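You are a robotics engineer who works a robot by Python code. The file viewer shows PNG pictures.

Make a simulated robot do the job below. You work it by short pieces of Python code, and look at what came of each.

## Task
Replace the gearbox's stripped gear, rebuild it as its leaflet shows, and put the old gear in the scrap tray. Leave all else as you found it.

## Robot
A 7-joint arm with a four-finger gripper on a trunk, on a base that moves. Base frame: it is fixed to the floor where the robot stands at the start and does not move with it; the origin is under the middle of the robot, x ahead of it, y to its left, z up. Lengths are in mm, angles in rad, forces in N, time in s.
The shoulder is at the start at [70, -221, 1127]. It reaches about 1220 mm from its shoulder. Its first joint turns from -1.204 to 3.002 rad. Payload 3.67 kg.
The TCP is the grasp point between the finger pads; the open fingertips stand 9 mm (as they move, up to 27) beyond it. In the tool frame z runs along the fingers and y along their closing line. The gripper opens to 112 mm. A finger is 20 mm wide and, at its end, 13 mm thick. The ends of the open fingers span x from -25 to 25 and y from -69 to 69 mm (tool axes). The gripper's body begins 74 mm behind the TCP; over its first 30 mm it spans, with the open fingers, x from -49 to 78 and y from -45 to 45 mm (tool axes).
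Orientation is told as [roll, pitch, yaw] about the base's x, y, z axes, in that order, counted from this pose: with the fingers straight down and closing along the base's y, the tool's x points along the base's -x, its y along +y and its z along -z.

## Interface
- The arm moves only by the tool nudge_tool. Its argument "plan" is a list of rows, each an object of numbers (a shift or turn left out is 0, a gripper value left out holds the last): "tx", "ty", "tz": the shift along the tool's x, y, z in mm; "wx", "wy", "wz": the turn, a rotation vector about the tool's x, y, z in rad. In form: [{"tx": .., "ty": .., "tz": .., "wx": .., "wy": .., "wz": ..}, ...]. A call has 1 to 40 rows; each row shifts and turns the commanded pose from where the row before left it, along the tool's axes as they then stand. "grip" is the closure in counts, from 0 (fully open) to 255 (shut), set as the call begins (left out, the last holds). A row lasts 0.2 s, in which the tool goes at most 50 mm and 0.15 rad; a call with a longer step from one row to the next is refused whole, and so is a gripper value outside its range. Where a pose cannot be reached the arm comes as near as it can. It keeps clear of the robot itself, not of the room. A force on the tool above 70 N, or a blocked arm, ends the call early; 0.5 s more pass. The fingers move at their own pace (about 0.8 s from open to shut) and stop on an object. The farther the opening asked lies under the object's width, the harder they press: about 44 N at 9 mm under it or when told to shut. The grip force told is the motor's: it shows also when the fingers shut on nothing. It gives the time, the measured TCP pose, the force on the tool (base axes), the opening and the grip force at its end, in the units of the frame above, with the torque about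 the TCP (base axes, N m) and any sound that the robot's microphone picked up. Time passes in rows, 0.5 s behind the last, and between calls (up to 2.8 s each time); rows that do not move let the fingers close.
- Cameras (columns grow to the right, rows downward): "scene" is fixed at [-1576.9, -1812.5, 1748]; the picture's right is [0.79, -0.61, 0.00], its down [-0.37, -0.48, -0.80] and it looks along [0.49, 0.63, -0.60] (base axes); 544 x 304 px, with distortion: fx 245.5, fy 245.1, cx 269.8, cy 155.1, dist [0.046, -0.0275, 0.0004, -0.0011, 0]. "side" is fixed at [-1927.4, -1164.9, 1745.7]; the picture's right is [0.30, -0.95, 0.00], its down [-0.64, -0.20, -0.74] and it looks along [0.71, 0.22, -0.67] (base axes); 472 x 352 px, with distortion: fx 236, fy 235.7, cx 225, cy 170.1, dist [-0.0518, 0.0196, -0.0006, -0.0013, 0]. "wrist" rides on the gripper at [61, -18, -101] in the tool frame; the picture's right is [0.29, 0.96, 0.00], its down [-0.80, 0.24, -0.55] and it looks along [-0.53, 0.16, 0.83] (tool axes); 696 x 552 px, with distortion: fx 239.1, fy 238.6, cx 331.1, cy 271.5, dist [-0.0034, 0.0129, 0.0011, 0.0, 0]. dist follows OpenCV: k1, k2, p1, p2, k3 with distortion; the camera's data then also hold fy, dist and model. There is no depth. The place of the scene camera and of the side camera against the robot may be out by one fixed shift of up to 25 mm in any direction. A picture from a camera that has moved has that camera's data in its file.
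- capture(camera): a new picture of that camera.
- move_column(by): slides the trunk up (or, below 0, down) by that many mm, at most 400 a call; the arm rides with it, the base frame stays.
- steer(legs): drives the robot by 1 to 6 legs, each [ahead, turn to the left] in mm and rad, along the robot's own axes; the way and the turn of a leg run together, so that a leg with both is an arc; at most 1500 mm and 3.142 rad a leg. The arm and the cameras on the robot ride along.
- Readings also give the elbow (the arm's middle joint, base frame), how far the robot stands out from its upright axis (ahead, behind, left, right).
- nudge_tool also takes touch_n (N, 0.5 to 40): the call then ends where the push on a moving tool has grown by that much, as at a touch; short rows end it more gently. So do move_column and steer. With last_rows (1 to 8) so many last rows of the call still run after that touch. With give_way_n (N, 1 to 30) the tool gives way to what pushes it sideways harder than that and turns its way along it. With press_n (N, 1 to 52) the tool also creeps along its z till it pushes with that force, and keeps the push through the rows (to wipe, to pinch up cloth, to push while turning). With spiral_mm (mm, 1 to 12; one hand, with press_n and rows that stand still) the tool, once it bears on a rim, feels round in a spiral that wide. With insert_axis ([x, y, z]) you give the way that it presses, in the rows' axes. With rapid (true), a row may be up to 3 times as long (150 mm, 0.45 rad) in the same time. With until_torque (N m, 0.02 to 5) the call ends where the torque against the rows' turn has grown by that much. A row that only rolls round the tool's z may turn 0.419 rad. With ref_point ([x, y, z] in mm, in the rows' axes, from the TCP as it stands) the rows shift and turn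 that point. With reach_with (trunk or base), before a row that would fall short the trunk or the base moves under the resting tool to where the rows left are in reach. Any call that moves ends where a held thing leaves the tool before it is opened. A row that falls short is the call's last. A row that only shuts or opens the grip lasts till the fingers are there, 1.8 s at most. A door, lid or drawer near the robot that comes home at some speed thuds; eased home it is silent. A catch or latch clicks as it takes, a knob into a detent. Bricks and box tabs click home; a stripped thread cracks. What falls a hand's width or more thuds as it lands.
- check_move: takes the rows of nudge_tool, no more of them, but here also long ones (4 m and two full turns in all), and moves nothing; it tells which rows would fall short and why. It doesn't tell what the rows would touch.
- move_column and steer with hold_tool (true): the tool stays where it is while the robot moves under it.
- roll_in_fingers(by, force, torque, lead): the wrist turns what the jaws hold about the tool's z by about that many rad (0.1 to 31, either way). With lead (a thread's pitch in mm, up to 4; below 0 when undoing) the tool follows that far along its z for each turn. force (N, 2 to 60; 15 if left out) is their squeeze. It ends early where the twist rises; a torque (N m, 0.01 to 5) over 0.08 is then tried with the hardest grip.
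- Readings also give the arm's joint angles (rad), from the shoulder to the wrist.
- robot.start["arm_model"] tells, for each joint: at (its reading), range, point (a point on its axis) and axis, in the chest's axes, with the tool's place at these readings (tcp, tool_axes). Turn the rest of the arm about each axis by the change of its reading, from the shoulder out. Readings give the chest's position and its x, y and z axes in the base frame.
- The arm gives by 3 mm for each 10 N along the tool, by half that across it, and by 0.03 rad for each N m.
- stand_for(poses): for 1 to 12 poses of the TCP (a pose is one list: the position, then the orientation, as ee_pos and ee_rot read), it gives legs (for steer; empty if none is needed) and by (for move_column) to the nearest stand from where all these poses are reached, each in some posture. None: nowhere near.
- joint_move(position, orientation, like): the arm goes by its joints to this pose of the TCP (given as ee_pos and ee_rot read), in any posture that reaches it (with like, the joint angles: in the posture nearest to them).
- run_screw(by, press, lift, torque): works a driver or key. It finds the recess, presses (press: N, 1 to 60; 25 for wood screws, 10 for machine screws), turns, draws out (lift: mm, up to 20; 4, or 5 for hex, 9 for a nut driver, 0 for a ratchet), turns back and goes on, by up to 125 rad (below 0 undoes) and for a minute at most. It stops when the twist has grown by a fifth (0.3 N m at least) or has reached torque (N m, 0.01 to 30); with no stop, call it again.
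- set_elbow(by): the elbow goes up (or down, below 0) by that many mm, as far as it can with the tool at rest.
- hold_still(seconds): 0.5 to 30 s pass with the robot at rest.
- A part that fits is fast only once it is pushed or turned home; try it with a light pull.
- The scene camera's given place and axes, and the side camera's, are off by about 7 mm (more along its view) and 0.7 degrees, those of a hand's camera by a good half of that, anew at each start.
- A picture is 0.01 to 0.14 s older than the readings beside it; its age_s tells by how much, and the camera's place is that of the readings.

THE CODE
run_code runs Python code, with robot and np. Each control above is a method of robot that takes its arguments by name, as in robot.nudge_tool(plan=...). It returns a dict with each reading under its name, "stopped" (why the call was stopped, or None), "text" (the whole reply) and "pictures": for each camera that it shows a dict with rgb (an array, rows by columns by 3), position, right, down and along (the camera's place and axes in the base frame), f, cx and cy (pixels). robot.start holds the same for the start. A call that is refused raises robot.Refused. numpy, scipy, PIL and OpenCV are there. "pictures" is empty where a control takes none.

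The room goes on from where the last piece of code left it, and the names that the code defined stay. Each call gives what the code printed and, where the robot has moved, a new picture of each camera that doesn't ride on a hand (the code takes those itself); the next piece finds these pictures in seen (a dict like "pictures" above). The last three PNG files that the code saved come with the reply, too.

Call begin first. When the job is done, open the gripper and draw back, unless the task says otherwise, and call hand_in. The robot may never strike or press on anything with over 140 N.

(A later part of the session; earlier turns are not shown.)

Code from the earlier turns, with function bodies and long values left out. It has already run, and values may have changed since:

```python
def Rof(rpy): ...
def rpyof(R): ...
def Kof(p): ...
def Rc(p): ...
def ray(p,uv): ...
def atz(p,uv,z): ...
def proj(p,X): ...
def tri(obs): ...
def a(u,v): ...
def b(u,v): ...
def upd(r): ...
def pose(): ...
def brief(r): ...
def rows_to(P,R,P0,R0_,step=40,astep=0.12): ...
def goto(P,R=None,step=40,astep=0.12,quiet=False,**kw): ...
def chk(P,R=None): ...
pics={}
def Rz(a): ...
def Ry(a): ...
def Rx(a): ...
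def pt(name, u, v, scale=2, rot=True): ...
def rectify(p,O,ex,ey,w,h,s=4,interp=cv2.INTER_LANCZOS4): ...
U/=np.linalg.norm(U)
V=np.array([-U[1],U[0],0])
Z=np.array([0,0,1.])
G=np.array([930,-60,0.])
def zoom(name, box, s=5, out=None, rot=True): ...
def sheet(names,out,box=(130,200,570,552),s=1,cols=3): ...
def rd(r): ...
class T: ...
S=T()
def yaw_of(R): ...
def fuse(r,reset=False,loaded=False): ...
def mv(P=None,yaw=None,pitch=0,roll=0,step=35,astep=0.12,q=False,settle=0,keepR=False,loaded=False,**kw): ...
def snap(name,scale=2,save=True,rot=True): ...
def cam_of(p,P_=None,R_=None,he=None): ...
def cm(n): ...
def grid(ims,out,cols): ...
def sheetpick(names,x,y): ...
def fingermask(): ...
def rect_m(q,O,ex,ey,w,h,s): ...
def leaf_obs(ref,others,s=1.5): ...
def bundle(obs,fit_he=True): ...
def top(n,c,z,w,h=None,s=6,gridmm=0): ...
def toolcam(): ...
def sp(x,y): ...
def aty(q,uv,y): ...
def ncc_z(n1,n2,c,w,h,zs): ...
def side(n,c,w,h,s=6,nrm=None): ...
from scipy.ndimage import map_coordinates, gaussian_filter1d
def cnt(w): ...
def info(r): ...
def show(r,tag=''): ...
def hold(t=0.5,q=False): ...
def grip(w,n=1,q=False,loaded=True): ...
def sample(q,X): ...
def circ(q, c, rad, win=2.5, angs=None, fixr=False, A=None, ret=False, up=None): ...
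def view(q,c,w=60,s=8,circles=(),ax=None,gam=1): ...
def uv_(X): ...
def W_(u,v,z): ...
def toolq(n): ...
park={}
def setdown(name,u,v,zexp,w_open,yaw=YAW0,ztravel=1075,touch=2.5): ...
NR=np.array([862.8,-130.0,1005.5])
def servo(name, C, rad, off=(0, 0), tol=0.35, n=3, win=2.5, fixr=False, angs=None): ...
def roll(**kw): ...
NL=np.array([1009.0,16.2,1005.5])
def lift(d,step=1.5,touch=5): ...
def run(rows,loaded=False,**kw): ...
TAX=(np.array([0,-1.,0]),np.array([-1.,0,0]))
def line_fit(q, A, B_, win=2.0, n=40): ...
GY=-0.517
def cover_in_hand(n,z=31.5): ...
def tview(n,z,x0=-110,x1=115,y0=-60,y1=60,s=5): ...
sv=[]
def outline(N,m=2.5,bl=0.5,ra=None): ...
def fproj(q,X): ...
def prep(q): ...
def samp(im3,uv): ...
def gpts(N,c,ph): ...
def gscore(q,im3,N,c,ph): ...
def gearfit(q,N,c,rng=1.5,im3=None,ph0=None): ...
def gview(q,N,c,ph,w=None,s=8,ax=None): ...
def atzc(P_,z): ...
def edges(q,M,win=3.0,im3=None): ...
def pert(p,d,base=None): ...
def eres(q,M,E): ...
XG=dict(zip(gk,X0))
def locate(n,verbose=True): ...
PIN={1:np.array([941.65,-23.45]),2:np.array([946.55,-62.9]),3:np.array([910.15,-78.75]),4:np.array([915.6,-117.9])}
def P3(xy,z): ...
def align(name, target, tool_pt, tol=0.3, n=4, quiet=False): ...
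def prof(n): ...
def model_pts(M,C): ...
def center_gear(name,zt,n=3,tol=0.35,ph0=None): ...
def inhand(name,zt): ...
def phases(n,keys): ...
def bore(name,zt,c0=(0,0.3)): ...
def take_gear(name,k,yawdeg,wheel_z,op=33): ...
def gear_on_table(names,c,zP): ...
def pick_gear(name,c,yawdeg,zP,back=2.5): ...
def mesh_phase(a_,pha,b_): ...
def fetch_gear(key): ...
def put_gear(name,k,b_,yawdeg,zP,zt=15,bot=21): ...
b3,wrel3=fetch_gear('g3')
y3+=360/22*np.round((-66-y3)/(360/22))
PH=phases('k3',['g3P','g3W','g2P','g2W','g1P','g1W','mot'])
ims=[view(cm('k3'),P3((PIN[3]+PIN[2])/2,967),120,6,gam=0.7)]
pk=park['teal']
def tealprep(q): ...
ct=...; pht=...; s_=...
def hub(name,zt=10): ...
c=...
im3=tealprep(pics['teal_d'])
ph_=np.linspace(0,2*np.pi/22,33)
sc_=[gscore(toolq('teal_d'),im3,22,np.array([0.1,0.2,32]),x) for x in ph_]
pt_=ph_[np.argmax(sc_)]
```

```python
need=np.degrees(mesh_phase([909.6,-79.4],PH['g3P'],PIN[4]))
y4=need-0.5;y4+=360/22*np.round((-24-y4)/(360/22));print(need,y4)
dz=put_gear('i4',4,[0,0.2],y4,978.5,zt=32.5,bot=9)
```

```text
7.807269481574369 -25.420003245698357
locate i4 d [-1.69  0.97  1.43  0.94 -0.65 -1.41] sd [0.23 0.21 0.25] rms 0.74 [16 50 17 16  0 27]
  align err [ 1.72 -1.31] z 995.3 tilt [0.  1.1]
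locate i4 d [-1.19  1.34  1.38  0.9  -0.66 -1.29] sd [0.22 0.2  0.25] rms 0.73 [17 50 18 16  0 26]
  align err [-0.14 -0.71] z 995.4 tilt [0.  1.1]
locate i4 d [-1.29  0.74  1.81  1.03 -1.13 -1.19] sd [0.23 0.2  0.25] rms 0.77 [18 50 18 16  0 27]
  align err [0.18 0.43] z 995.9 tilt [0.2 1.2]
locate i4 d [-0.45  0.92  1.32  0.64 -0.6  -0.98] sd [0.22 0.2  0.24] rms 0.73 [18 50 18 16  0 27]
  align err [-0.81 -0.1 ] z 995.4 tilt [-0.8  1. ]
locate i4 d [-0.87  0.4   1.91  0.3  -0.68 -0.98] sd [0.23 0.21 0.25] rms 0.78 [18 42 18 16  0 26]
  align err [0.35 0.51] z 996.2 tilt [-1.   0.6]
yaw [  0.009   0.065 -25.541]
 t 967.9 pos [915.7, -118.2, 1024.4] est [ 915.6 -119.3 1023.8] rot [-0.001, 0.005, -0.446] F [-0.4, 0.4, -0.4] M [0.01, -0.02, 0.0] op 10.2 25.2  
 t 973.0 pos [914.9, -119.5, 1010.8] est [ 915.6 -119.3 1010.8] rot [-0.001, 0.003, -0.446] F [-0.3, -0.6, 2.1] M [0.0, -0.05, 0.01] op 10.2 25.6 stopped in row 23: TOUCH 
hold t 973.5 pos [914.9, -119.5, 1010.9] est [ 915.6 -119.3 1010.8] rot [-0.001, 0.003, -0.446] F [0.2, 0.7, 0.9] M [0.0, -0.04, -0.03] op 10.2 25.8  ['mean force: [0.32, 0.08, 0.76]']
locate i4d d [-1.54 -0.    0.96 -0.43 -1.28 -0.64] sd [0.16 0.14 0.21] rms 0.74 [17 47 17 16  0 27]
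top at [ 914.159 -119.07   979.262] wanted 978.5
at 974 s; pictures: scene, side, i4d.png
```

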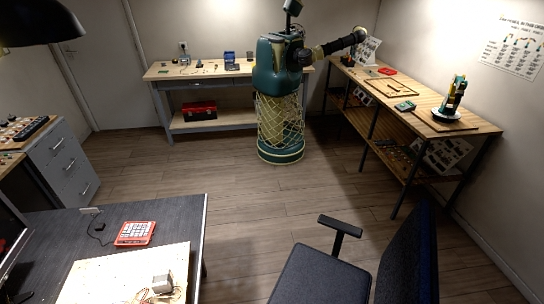

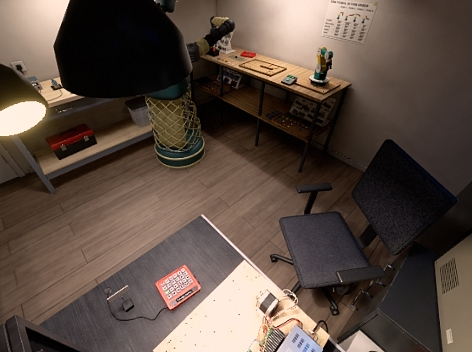

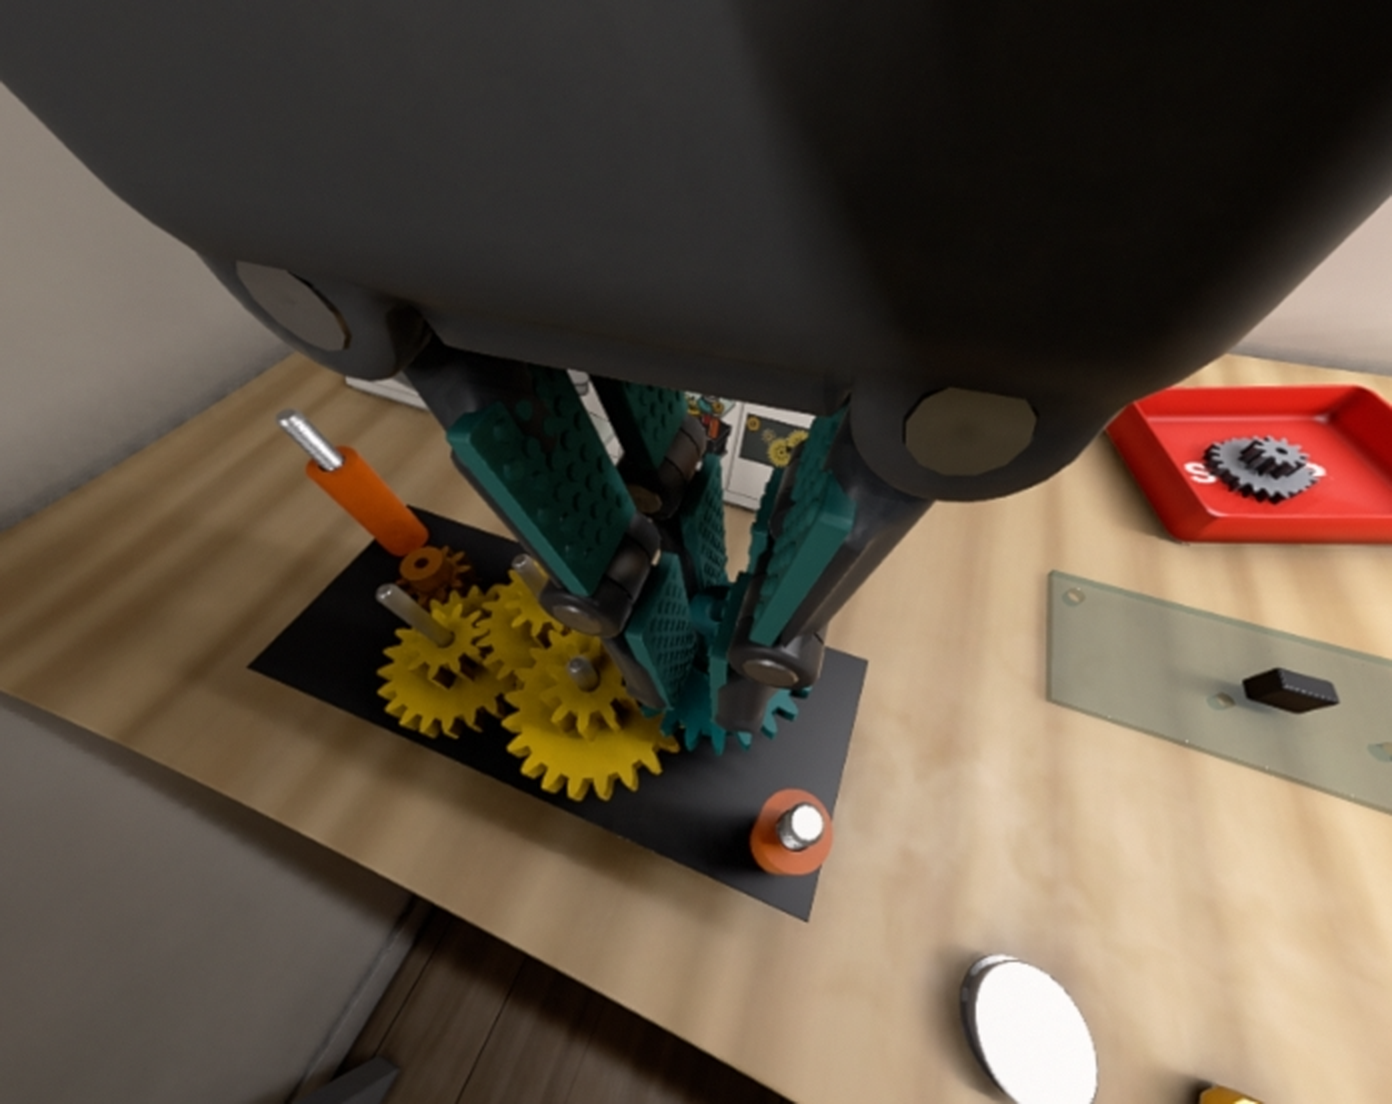

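```python
grip(24,2)
lift(30,step=4,touch=3)
mv(S.P+Z*15,q=True)
grip(112,q=True,loaded=False)
sv2=[]
for i,(u,v,z,y) in enumerate([(50,20,1040,GY),(10,40,1040,GY),(-40,30,1040,GY),(-10,10,1040,GY-np.pi/2),(20,10,1050,GY-np.pi/2)]):
    mv(W_(u,v,z),y,q=True);hold(q=True);snap('v%d'%i,save=False);locate('v%d'%i);sv2.append('v%d'%i)
PH={}
for k in XG:
    N=10 if (k.endswith('P') or k=='mot') else 22
    o=[];phs=[]
    for n in sv2:
        cc,ph,s_=gearfit(cm(n),N,XG[k],im3=tealprep(pics[n]) if k=='tealW' else None)
        if s_>0.35:o.append((cm(n),proj(cm(n),cc)[0]));phs.append(round(float(np.degrees(ph)),1))
    X,e=tri(o);print(k,X.round(2),'was',XG[k].round(2),phs)
grid([top(n,G,967,260,120,3) for n in sv2[:4]],'sh.png',2)
```

```text
grip t 974.3 pos [915.1, -119.9, 1010.5] est [ 915.6 -119.3 1010.8] rot [-0.001, 0.004, -0.436] F [0.1, -0.7, -1.0] M [-0.02, -0.03, -0.03] op 24.3 0.0  ['mean force: [0.06, -0.12, 0.49]']
 t 976.3 pos [916.4, -119.8, 1040.7] est [ 915.8 -119.4 1040.8] rot [-0.001, 0.004, -0.436] F [-1.1, 1.3, 0.0] M [-0.02, 0.03, 0.02] op 24.3 0.1  
locate v0 d [-0.91 -0.95  1.07 -2.71 -2.18  5.03] sd [0.24 0.2  0.21] rms 0.53 [16 50 17 16  0 14]
locate v1 d [-1.63 -0.02  1.15 -2.48 -2.68  5.46] sd [0.18 0.2  0.12] rms 0.61 [27 47 14 16 27 18]
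locate v2 d [-1.41 -0.67  1.15  1.3  -1.04 -3.02] sd [0.16 0.19 0.11] rms 0.72 [27 49  8 17 28 25]
locate v3 d [-1.35 -0.15  1.11  0.38  1.8   1.28] sd [0.2  0.13 0.15] rms 0.71 [32 39  3  9 20 28]
locate v4 d [-2.07 -0.32  1.    0.17  2.31  1.4 ] sd [0.27 0.21 0.16] rms 0.41 [31 36  5  0 19  7]
g1P [941.65 -23.39 956.95] was [941.69 -23.4  956.86] [23.9, 23.9, 24.0, 24.3, 23.8]
g1W [941.53 -23.41 945.2 ] was [941.59 -23.58 945.  ] [14.3, 14.3, 14.3, 14.2, 14.5]
g2P [946.35 -62.14 968.  ] was [946.58 -62.88 967.83] [21.7, 21.0, 21.2, 21.1, 21.5]
g2W [946.41 -62.25 955.77] was [946.49 -62.94 955.97] [7.9, 7.8, 7.7, 7.8, 7.9]
g3P [909.63 -79.56 978.64] was [910.21 -78.74 978.93] [26.8, 26.8, 26.5, 26.9, 26.8]
g3W [909.49 -79.5  966.77] was [910.03 -78.73 967.24] [0.5, 1.0, 0.9, 0.6, 0.8]
mot [978.26  -7.67 946.61] was [978.24  -7.68 946.44] [24.1, 24.7, 24.3, 24.4, 24.3]
tealW [ 914.28 -118.85  977.51] was [ 915.72 -117.67  978.56] [6.3, 6.3, 6.9, 6.6]
at 986 s; pictures: scene, side, sh.png
```

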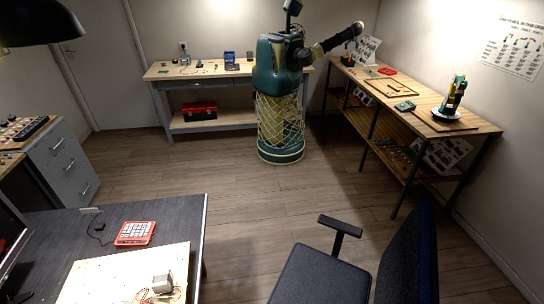

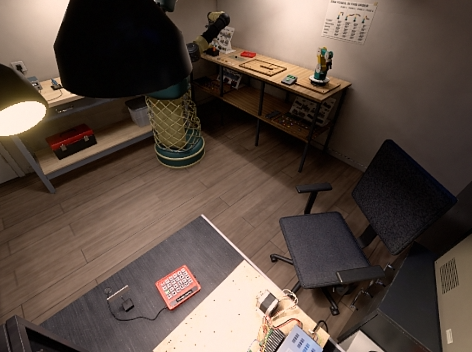

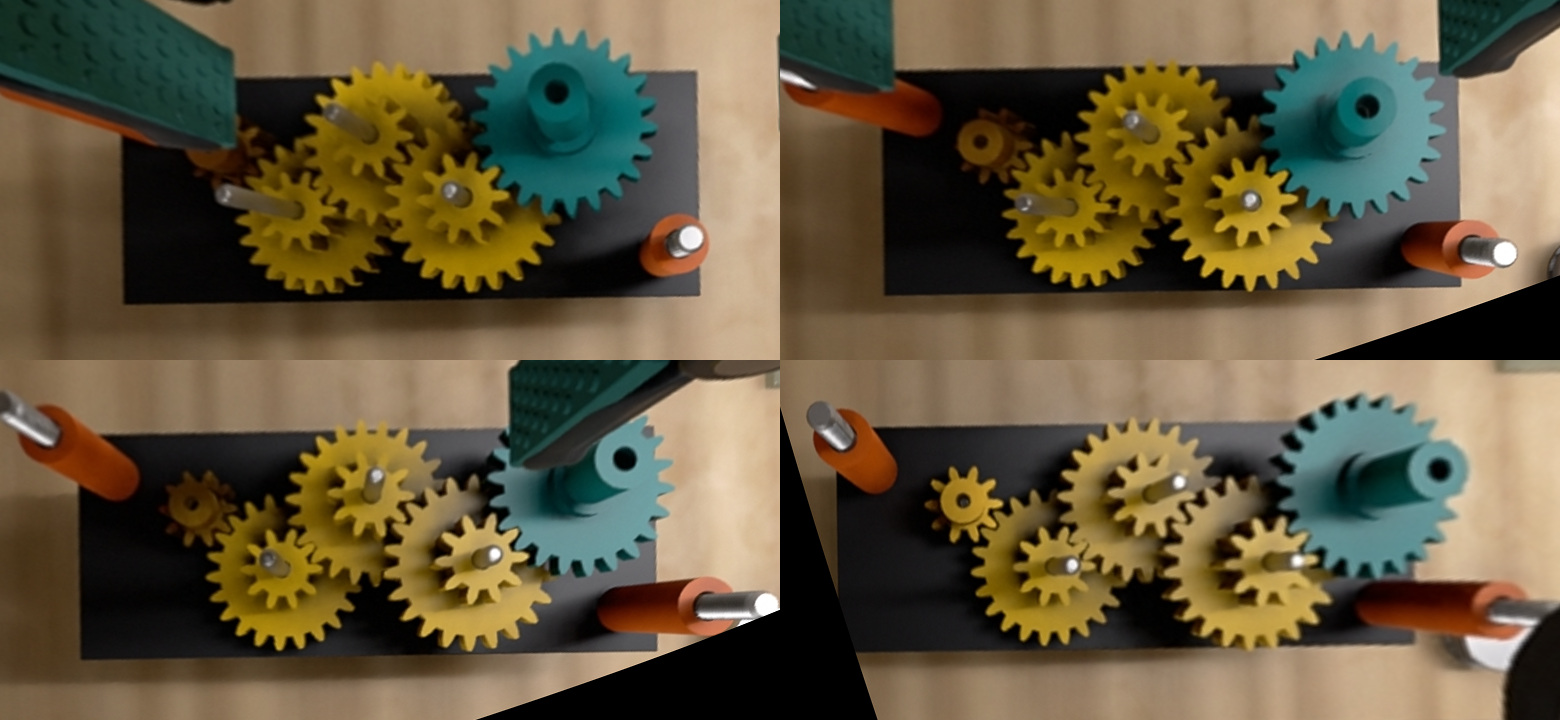

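```python
def fit3(names,c,rad,win=1.5,minn=35):
    o=[];rs=[]
    for n in names:
        try: cc,r_,k=circ(cm(n),c,rad,win=win)
        except Exception: continue
        if k>=minn and abs(r_-rad)<0.6:o.append((cm(n),proj(cm(n),cc)[0]));rs.append(round(r_,2))
    return (tri(o),rs) if len(o)>1 else (None,rs)
print('hub bore now',fit3(sv2,[914.3,-118.9,1001],3.1))
print('hub bore before',fit3(sv,[915.7,-117.7,1001],3.1))
print('studR',fit3(sv+sv2+['t4b','t4d','t4e','i4d','k3','k2'],[862.8,-129.7,1004],3.3,win=1.0))
print('studL',fit3(sv+sv2+['g2b','i2d','b0','g1a','t4e','k2'],[1009.2,15.8,1004],3.3,win=1.0,minn=28))
ims=[]
for k,c in [('p1',PIN[1]),('p2',PIN[2]),('p3',PIN[3]),('R',NR),('L',NL)]:
    ims+=[view(cm(n),P3(c,992.5 if k[0]=='p' else 1004),16,14,[2.5 if k[0]=='p' else 4]) for n in sv2+['s3','s5']]
grid(ims,'sh.png',7)
pk=park['cover']
mv([S.P[0],S.P[1],1060],q=True)
mv(P3(pk['P'],1060),pk['yaw'],q=True)
mv(P3(pk['P'],990)+U*80,q=True,step=20);hold(q=True);snap('cv0',save=False)
mv(P3(pk['P'],990)+U*30,q=True,step=20);hold(q=True);snap('cv1',save=False)
grid([top(n,pk['P']+U*14+V*3,868,260,110,5) for n in['cv0','cv1']],'sh2.png',1)
```

```text
hub bore now ((array([ 914.225, -118.96 , 1002.616]), [0.07, 0.14, 0.07, 0.08, 0.09]), [np.float64(3.2), np.float64(3.23), np.float64(3.19), np.float64(3.07), np.float64(3.12)])
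hub bore before ((array([ 915.801, -117.686, 1002.228]), [0.34, 0.5, 1.46, 0.32, 0.35, 0.17, 0.17]), [np.float64(3.1), np.float64(3.15), np.float64(2.62), np.float64(3.04), np.float64(3.19), np.float64(3.25), np.float64(3.18)])
studR ((array([ 862.604, -129.488, 1005.01 ]), [1.28, 0.44, 0.39, 0.2, 0.12, 0.04, 0.17, 0.35, 0.23, 0.02, 0.34, 0.15, 0.18, 0.42]), [np.float64(3.63), np.float64(3.82), np.float64(2.92), np.float64(3.03), np.float64(3.06), np.float64(3.04), np.float64(3.02), np.float64(3.1), np.float64(3.07), np.float64(3.08), np.float64(3.04), np.float64(3.06), np.float64(3.03), np.float64(3.07)])
studL ((array([1009.482,   15.945, 1004.103]), [0.27, 0.8, 0.47, 0.69, 2.43, 0.08, 0.6, 0.61, 0.33, 0.52]), [np.float64(3.81), np.float64(3.85), np.float64(3.74), np.float64(3.16), np.float64(2.73), np.float64(3.46), np.float64(3.62), np.float64(3.16), np.float64(3.65), np.float64(3.65)])
at 993 s; pictures: scene, side, sh.png, sh2.png
```

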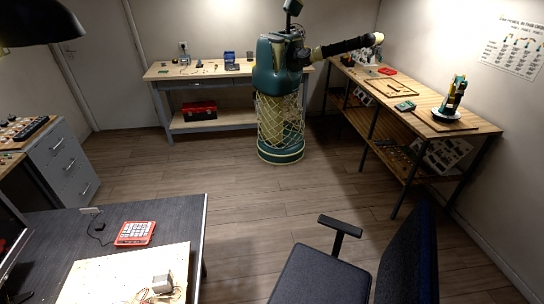

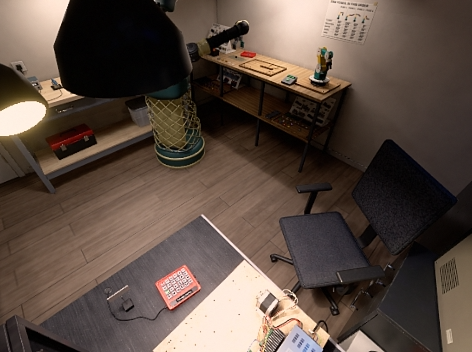

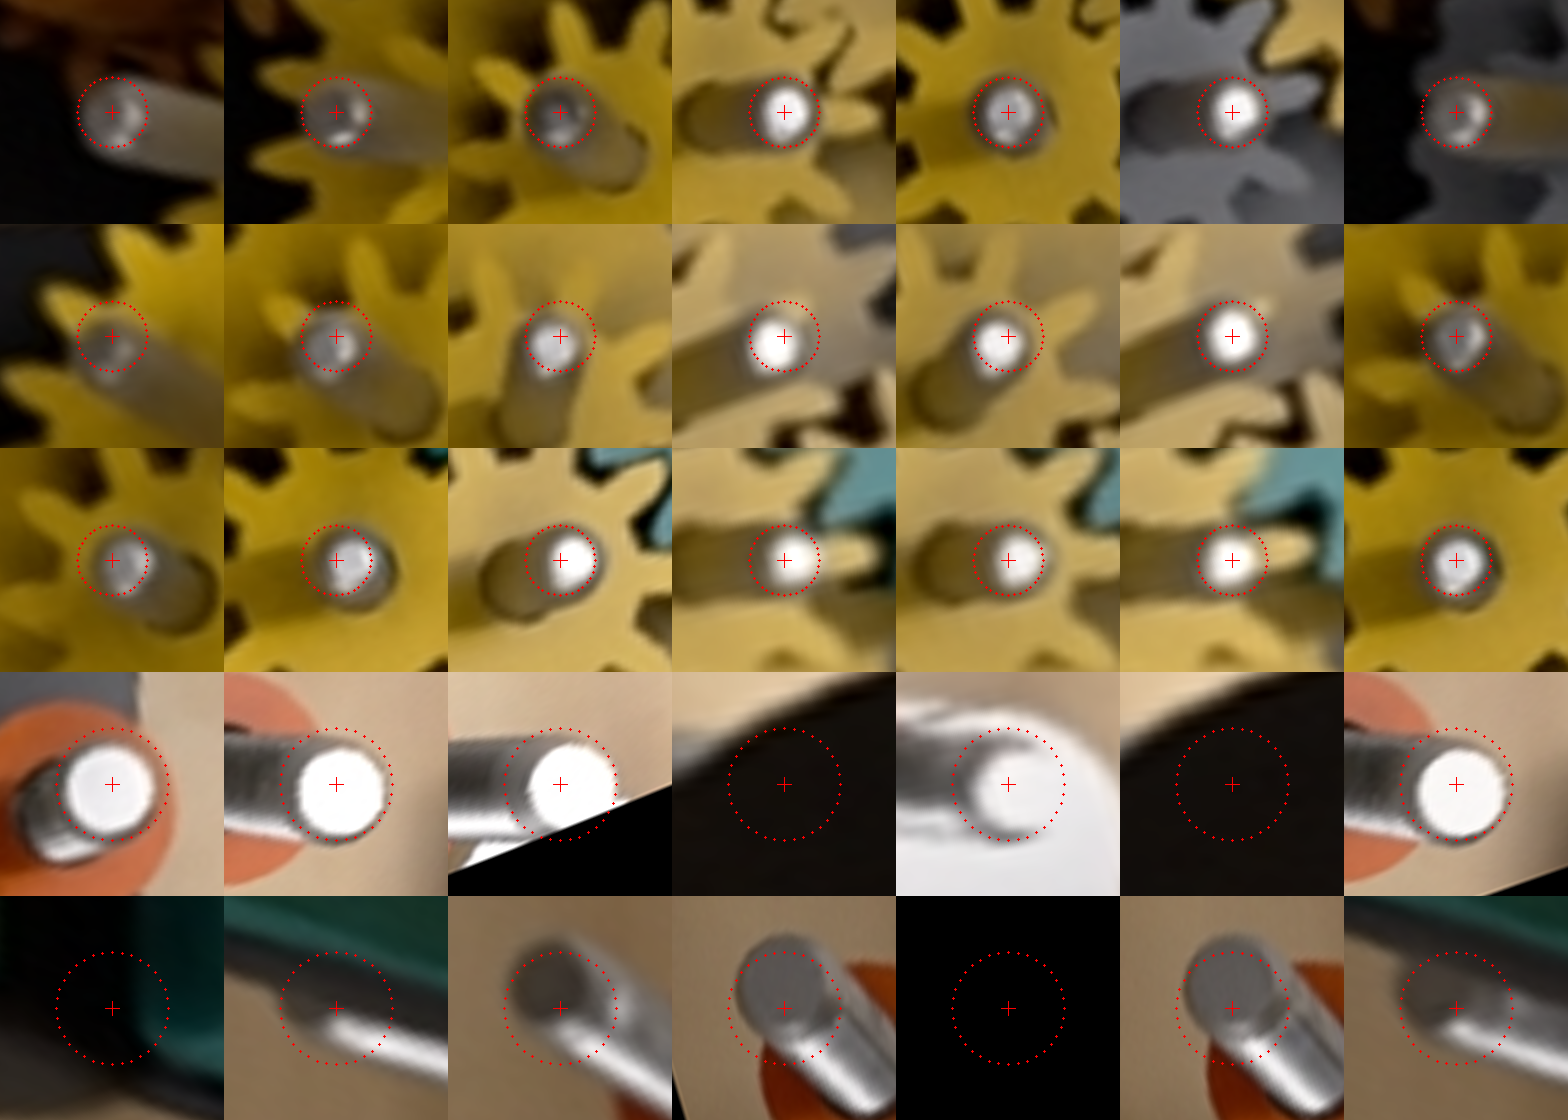

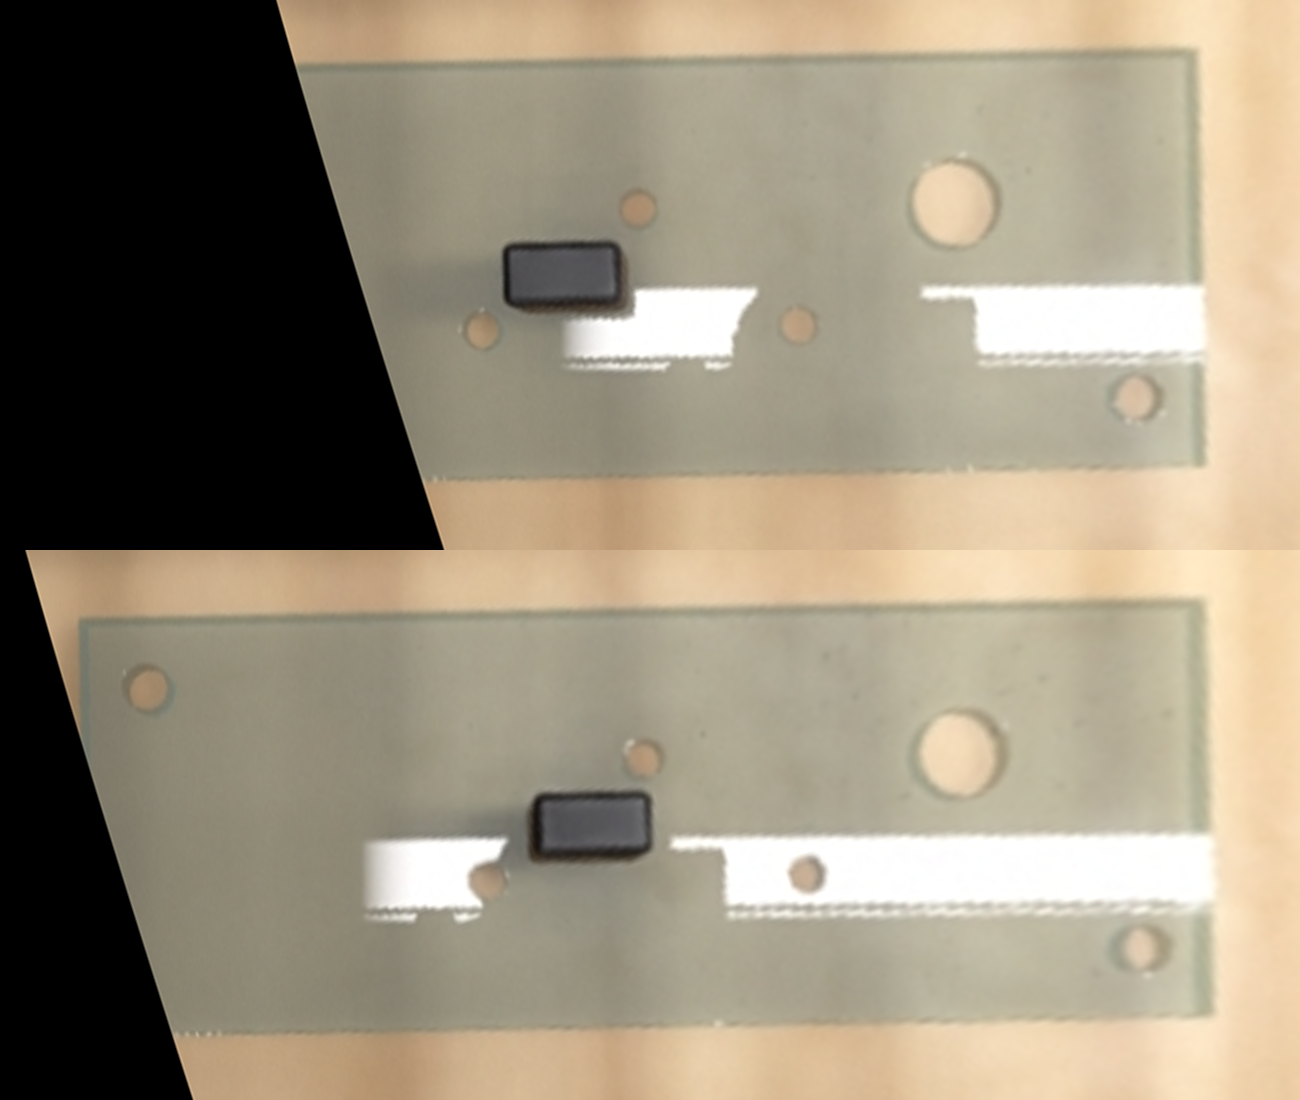

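```python
PIN[4]=np.array([915.05,-118.2])
mv([S.P[0],S.P[1],1060],q=True)
grip(26,q=True,loaded=False)
mv(P3(PIN[4],1060),GY+0.09,q=True)
mv(P3(PIN[4],1035),step=10,q=True)
align('rc',PIN[4],[0,0.2,30],n=2,tol=0.6,quiet=True)
mv([S.P[0],S.P[1],1012],step=3,touch_n=3)
align('rc',PIN[4],[0,0.2,12],n=3,tol=0.4,quiet=True)
grip(17,2,q=True);grip(7,3)
align('rc',PIN[4],[0,0.2,12],n=4,tol=0.35,quiet=True);hold()
grip(24,2)
snap('rc2',save=False);locate('rc2')
print(circ(cm('rc2'),P3(PIN[4],1002.5),3.1,win=1.8))
```

```text
align err [ 0.15 -0.28] z 1005.7 tilt [1.6 0.1]
 t 1001.7 pos [915.1, -119.0, 1011.1] est [ 915.1 -118.2 1011.9] rot [0.001, -0.001, -0.431] F [-0.8, 0.6, -0.3] M [0.02, 0.0, -0.01] op 26.4 0.1  
  align err [-0.14 -0.25] z 1001.2 tilt [2.  0.8]
grip t 1004.0 pos [915.6, -118.8, 1011.3] est [ 915.1 -118.2 1011.9] rot [0.001, 0.0, -0.431] F [0.1, -0.4, 0.2] M [0.01, 0.02, 0.0] op 10.5 12.0  ['mean force: [-0.28, 0.03, 0.4]']
  align err [-0.59 -0.47] z 1001.1 tilt [3.3 1.2]
  align err [-0.59 -0.43] z 1001.0 tilt [3.5 1.6]
  align err [0.32 0.5 ] z 1001.1 tilt [3.3 2. ]
  align err [0.26 0.47] z 1001.1 tilt [3.1 1.9]
hold t 1007.6 pos [915.5, -119.2, 1012.5] est [ 914.5 -118.6 1012. ] rot [0.001, 0.0, -0.431] F [0.2, 0.6, 0.3] M [-0.02, 0.02, 0.0] op 10.5 12.0  ['mean force: [0.15, -0.06, 0.15]']
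grip t 1008.4 pos [914.8, -118.4, 1011.3] est [ 914.5 -118.6 1012. ] rot [0.001, 0.0, -0.431] F [0.2, 0.0, 0.9] M [0.04, 0.02, 0.02] op 23.8 0.1  ['mean force: [0.1, 0.07, 0.04]']
locate rc2 d [ 0.36  0.9   1.1   0.54 -2.09 -3.05] sd [0.19 0.2  0.33] rms 0.83 [ 8 50 17 16  0 27]
(array([ 914.711, -118.047, 1002.5  ]), np.float64(3.043505505006548), 48)
at 1008 s; pictures: scene, side
```

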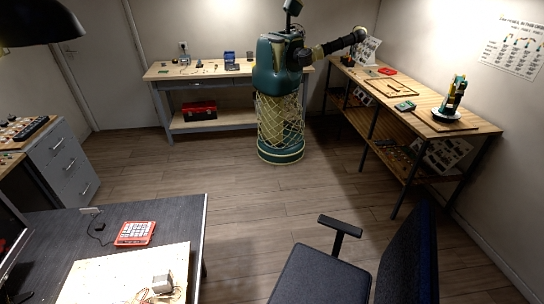

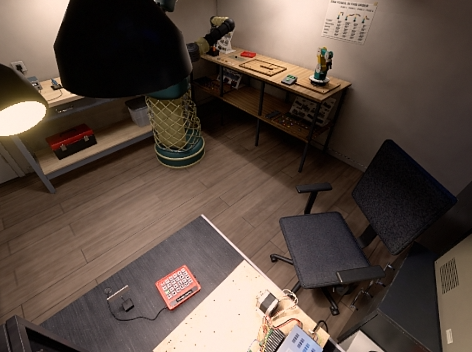

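```python
TINT=False
def edges(q,M,win=3.0,im3=None):
    im3=prep(q) if im3 is None else im3
    X,Nn,K=model_pts(M,q['position'])
    Tn=np.where((K>=4)[:,None],Z,np.cross(Nn,Z))
    uv=fproj(q,X);tt=fproj(q,X+Tn*0.5)-uv;tt/=np.linalg.norm(tt,axis=1,keepdims=True)
    nn=np.c_[tt[:,1],-tt[:,0]];nn*=np.sign(((fproj(q,X+Nn*0.5)-uv)*nn).sum(1))[:,None]
    t=np.arange(-win-2.5,win+2.51,0.1)
    I=samp(im3,uv[:,None]+nn[:,None]*t[None,:,None])**2/255
    f=np.where((K>=4)[:,None],-(I[...,0]-1.3*I[...,1]),I[...,0])
    g=gaussian_filter1d(f,4,axis=1,order=1);g[:,:25]=-1;g[:,-25:]=-1
    k=g.argmax(1);ii=np.arange(len(k));ins=I[ii,k-22];out=I[ii,np.minimum(k+22,len(t)-1)]
    if TINT:
        wood=(out[:,0]>out[:,1]*0.88)&(out[:,0]<out[:,1]*1.6)&(out[:,1]>out[:,2]*1.05)&(out[:,0]>55)&(out[:,2]>0.4*out[:,0])
        grey=(ins.max(1)-ins.min(1)<24)&(ins[:,0]<0.9*out[:,0])&(ins[:,0]>0.65*ins[:,1])&(ins[:,0]<1.02*ins[:,1])&(ins[:,0]>30)
        orange=(ins[:,0]>1.08*ins[:,1])&(ins[:,0]>45)&(ins[:,0]/ins[:,1].clip(1)>out[:,0]/out[:,1].clip(1)+0.15)&(out[:,0]>0.65*out[:,1])&(out[:,0]>30)
    else:
        wood=(out[:,0]>out[:,1]*1.08)&(out[:,0]<out[:,1]*1.6)&(out[:,1]>out[:,2]*1.1)&(out[:,0]>55)&(out[:,2]>0.3*out[:,0])
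        grey=(ins.max(1)-ins.min(1)<22)&(ins[:,0]<0.75*out[:,0])
        orange=(ins[:,0]>1.7*ins[:,1])&(ins[:,0]>45)&(out[:,0]<1.55*out[:,1]+5)
    ok=(K>=0)&(k>25)&(k<len(t)-26)&np.where(K>=4,orange,wood&grey)&(uv[:,0]>8)&(uv[:,0]<688)&(uv[:,1]>8)&(uv[:,1]<544)&(((X-q['position'])@q['along'])>20)
    return np.where(ok)[0],(uv+nn*t[k][:,None])[ok],nn[ok],K[ok]
lift(35,step=5,touch=3)
TINT=True
SL=np.array([1009.4,15.9,1004.5]);SR=np.array([862.6,-129.6,1005])
for n in ['h3','h4','h5','h6','h7','h8','h9','h10']:
    P_,R_=locate(n);print('   ',P_.round(2),rpyof(R_).round(4),'studL in tool',(R_.T@(P3(SL,P_[2]-34)-P_)).round(2),'studR',(R_.T@(P3(SR,P_[2]-34)-P_)).round(2))
TINT=False
pk=park['cover']
mv([S.P[0],S.P[1],1060],q=True)
mv(P3(pk['P'],1060),pk['yaw'],q=True)
mv(P3(pk['P'],925),step=25,q=True)
mv(P3(pk['P'],900),step=3,touch_n=3);hold(q=True);snap('cv2')
print(cover_in_hand('cv2'));print(cover_in_hand('h4'))
grid([view(toolq(n),[0,0,12.5],50,14,ax=TAX) for n in['h3','cv2']],'sh.png',2)
```

```text
t 1010.4 pos [914.6, -116.5, 1047.6] est [ 914.5 -118.4 1047. ] rot [0.001, 0.0, -0.431] F [0.1, 0.7, 0.4] M [-0.02, 0.03, -0.05] op 23.8 0.0  
locate h3 d [-1.98 -0.8   1.24 -0.77 -6.48 -5.29] sd [0.2  0.15 0.22] rms 1.26 [16 20  2 14  9 23]
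    [ 938.31  -45.36 1019.77] [ 0.005  0.003 -2.093] studL in tool [88.47 30.86 34.41] studR [-110.87  -23.78   33.57]
locate h4 d [-0.43 -1.48  1.02 -0.62 -2.49  0.56] sd [0.22 0.14 0.2 ] rms 0.93 [19 25  0 14  0 22]
    [ 939.53  -46.03 1019.63] [ 0.002  0.001 -2.087] studL in tool [88.32 30.12 34.15] studR [-110.7   -25.68   33.83]
locate h5 d [-0.06 -0.75  0.46  0.88 -2.41  0.05] sd [0.23 0.15 0.2 ] rms 1.0 [18 28  0 15  0 24]
    [ 939.98  -45.4  1021.09] [ 0.001  0.002 -2.088] studL in tool [87.52 30.03 34.24] studR [-111.53  -25.67   33.71]
locate h6 d [ 0.01 -1.24  0.67  5.3  -1.74 -2.15] sd [0.24 0.15 0.21] rms 1.05 [18 27  0 15  0 27]
    [ 940.14  -45.93 1025.31] [-0.002  0.006 -2.09 ] studL in tool [87.85 29.5  34.48] studR [-111.33  -25.7    33.37]
locate h7 d [-0.45 -0.67  0.14  0.48 -3.48  1.51] sd [0.25 0.17 0.21] rms 1.15 [18 28  1 16  0 25]
    [ 939.68  -45.4  1030.73] [ 0.002  0.003 -2.087] studL in tool [87.61 30.34 34.32] studR [-111.36  -25.59   33.62]
locate h8 d [-0.52 -0.94  0.6   2.02 -1.91  0.68] sd [0.26 0.16 0.23] rms 1.02 [18 28  0 19  0 28]
    [ 939.72  -45.62 1037.1 ] [-0.     0.004 -2.087] studL in tool [87.79 30.2  34.31] studR [-111.23  -25.57   33.61]
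locate h9 d [-0.72 -1.06  0.54  3.73 -1.87  0.73] sd [0.27 0.18 0.23] rms 1.08 [19 28  0 18  0 27]
    [ 939.5   -45.85 1042.03] [-0.001  0.005 -2.087] studL in tool [88.05 30.31 34.41] studR [-110.97  -25.47   33.47]
locate h10 d [-0.81 -1.    0.78  2.97 -1.44  0.81] sd [0.28 0.18 0.24] rms 0.94 [19 26  0 19  0 26]
    [ 939.28  -45.77 1047.24] [-0.001  0.004 -2.087] studL in tool [88.11 30.55 34.34] studR [-110.9   -25.25   33.56]
 t 1018.5 pos [886.9, -395.7, 900.2] est [ 887.9 -395.6  900. ] rot [-0.002, 0.005, -2.087] F [0.0, 0.4, -0.7] M [0.03, 0.0, 0.02] op 23.8 0.1  
((array([ 0.505, -0.003]), 40), (array([ 1.949, -0.003]), 40), (array([-2.383, -0.006]), 36))
((array([-0.065,  0.003]), 40), (array([-0.155,  0.04 ]), 26), (array([-2.059,  0.005]), 33))
at 1019 s; pictures: scene, side, cv2.png, sh.png
```

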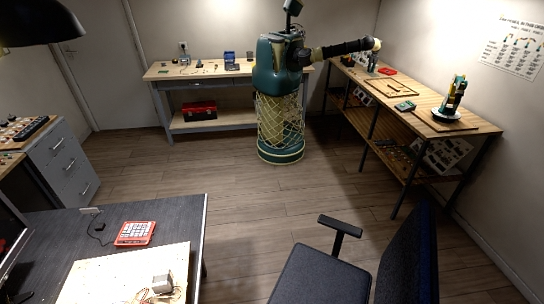

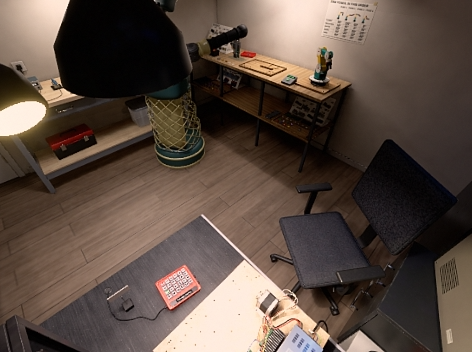

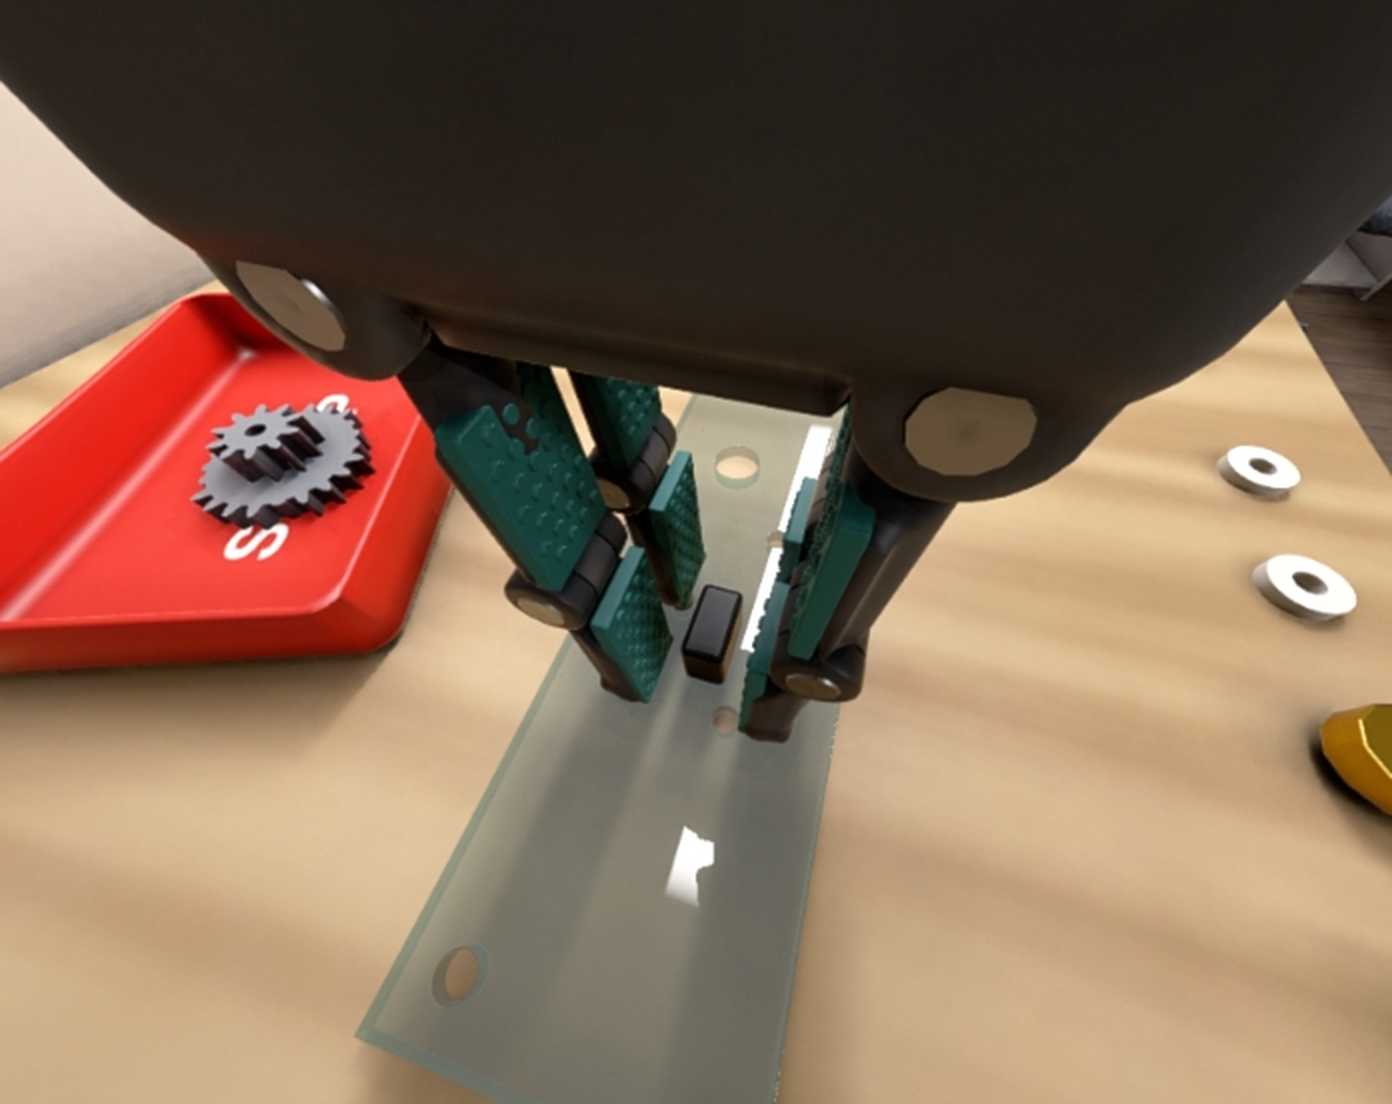

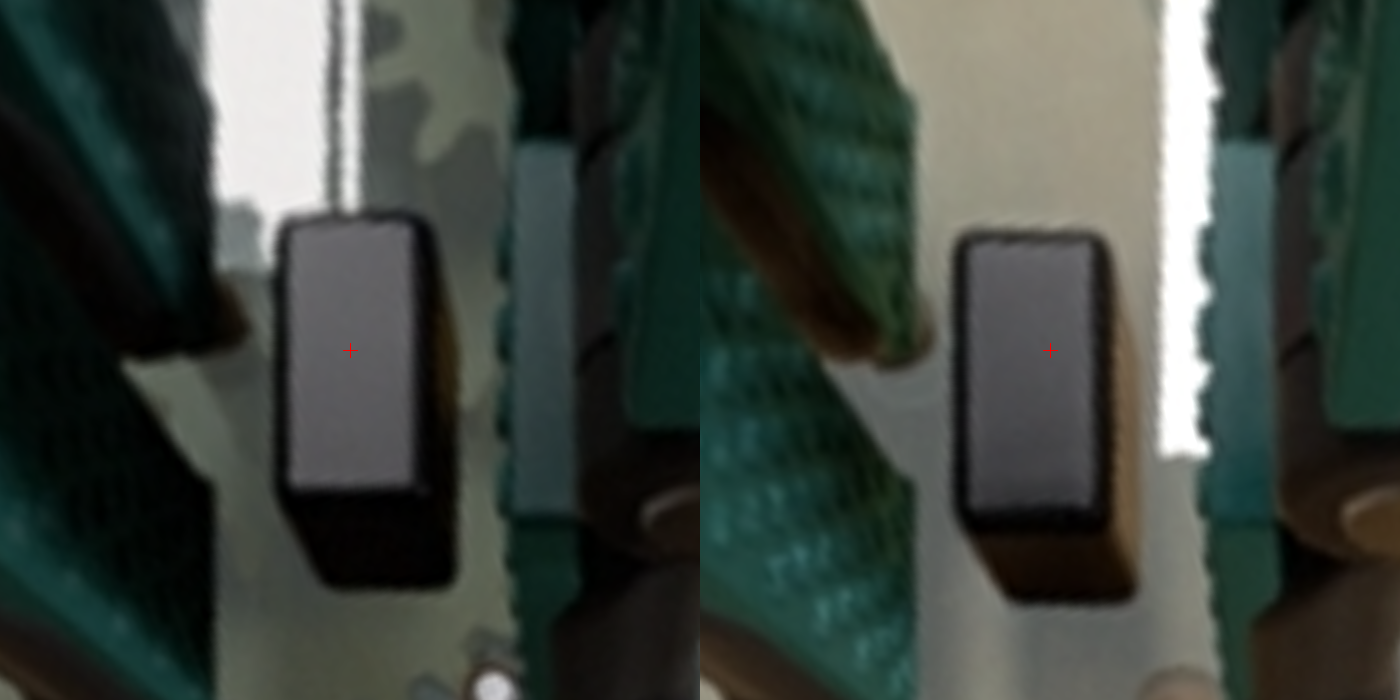

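```python
mv(S.P+S.R@np.array([0.7,1.1,0.7]),keepR=True,q=True);hold(q=True);snap('cv2',save=False);print(cover_in_hand('cv2'))
grip(15,2,q=True);grip(0,4);hold()
lift(6,step=1,touch=5);lift(40,step=8,touch=5);hold()
snap('cv3');print(cover_in_hand('cv3'));print(cover_in_hand('h11'))
def holes(n):
    q=toolq(n);return circ(q,[88,30.3,34],4.2,win=1.8),circ(q,[-76,14.8,34],8,win=2.5)
print(holes('cv3'));print(holes('h11'))
grid([view(toolq(n),c,30,16,[4.7,9.2],ax=TAX) for n in['h11','cv3'] for c in([88,30.2,31.5],[-76,14.8,31.5],[0,0,12.5])],'sh.png',3)
```

```text
((array([-0.16 , -0.003]), 40), (array([ 0.686, -0.001]), 40), (array([-1.345, -0.006]), 40))
grip t 1022.6 pos [889.8, -395.3, 898.3] est [ 889.3 -395.5  899.3] rot [0.001, 0.0, -2.09] F [-0.7, 0.5, 1.8] M [0.22, -0.12, 0.07] op 12.1 43.6  ['mean force: [-0.09, 0.01, 0.56]']
hold t 1023.1 pos [889.9, -395.2, 898.3] est [ 889.3 -395.5  899.3] rot [0.001, -0.001, -2.086] F [-0.1, 0.7, 1.4] M [-0.11, 0.02, -0.04] op 12.1 43.9  ['mean force: [-0.23, 0.04, 1.89]']
 t 1024.7 pos [887.6, -396.1, 905.5] est [ 889.1 -395.5  905.4] rot [-0.001, 0.0, -2.089] F [-0.2, 0.7, -1.4] M [-0.01, -0.05, 0.01] op 12.1 43.4  
 t 1026.7 pos [890.0, -395.8, 944.1] est [ 889.2 -395.6  945.2] rot [-0.001, 0.0, -2.089] F [0.0, -0.1, -1.2] M [0.03, -0.01, -0.02] op 12.1 44.5  
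hold t 1027.2 pos [890.1, -395.8, 943.9] est [ 889.2 -395.6  945.2] rot [-0.001, 0.0, -2.089] F [0.5, -0.2, -1.4] M [0.0, -0.02, -0.01] op 12.1 44.4  ['mean force: [0.2, 0.26, -1.4]']
((array([-0.202,  0.   ]), 40), (array([ 0.653, -0.001]), 40), (array([-1.598, -0.   ]), 40))
((array([-0.074,  0.002]), 40), (array([0.69 , 0.006]), 35), (array([-2.102,  0.   ]), 38))
((array([87.42 , 31.279, 34.   ]), np.float64(3.5950403708127325), 50), (array([-76.208,  15.179,  34.   ]), np.float64(6.487307894117868), 38))
((array([87.949, 31.287, 34.   ]), np.float64(3.6023743599367366), 58), (array([-75.804,  15.31 ,  34.   ]), np.float64(6.469323430872463), 35))
at 1027 s; pictures: scene, side, cv3.png, sh.png
```

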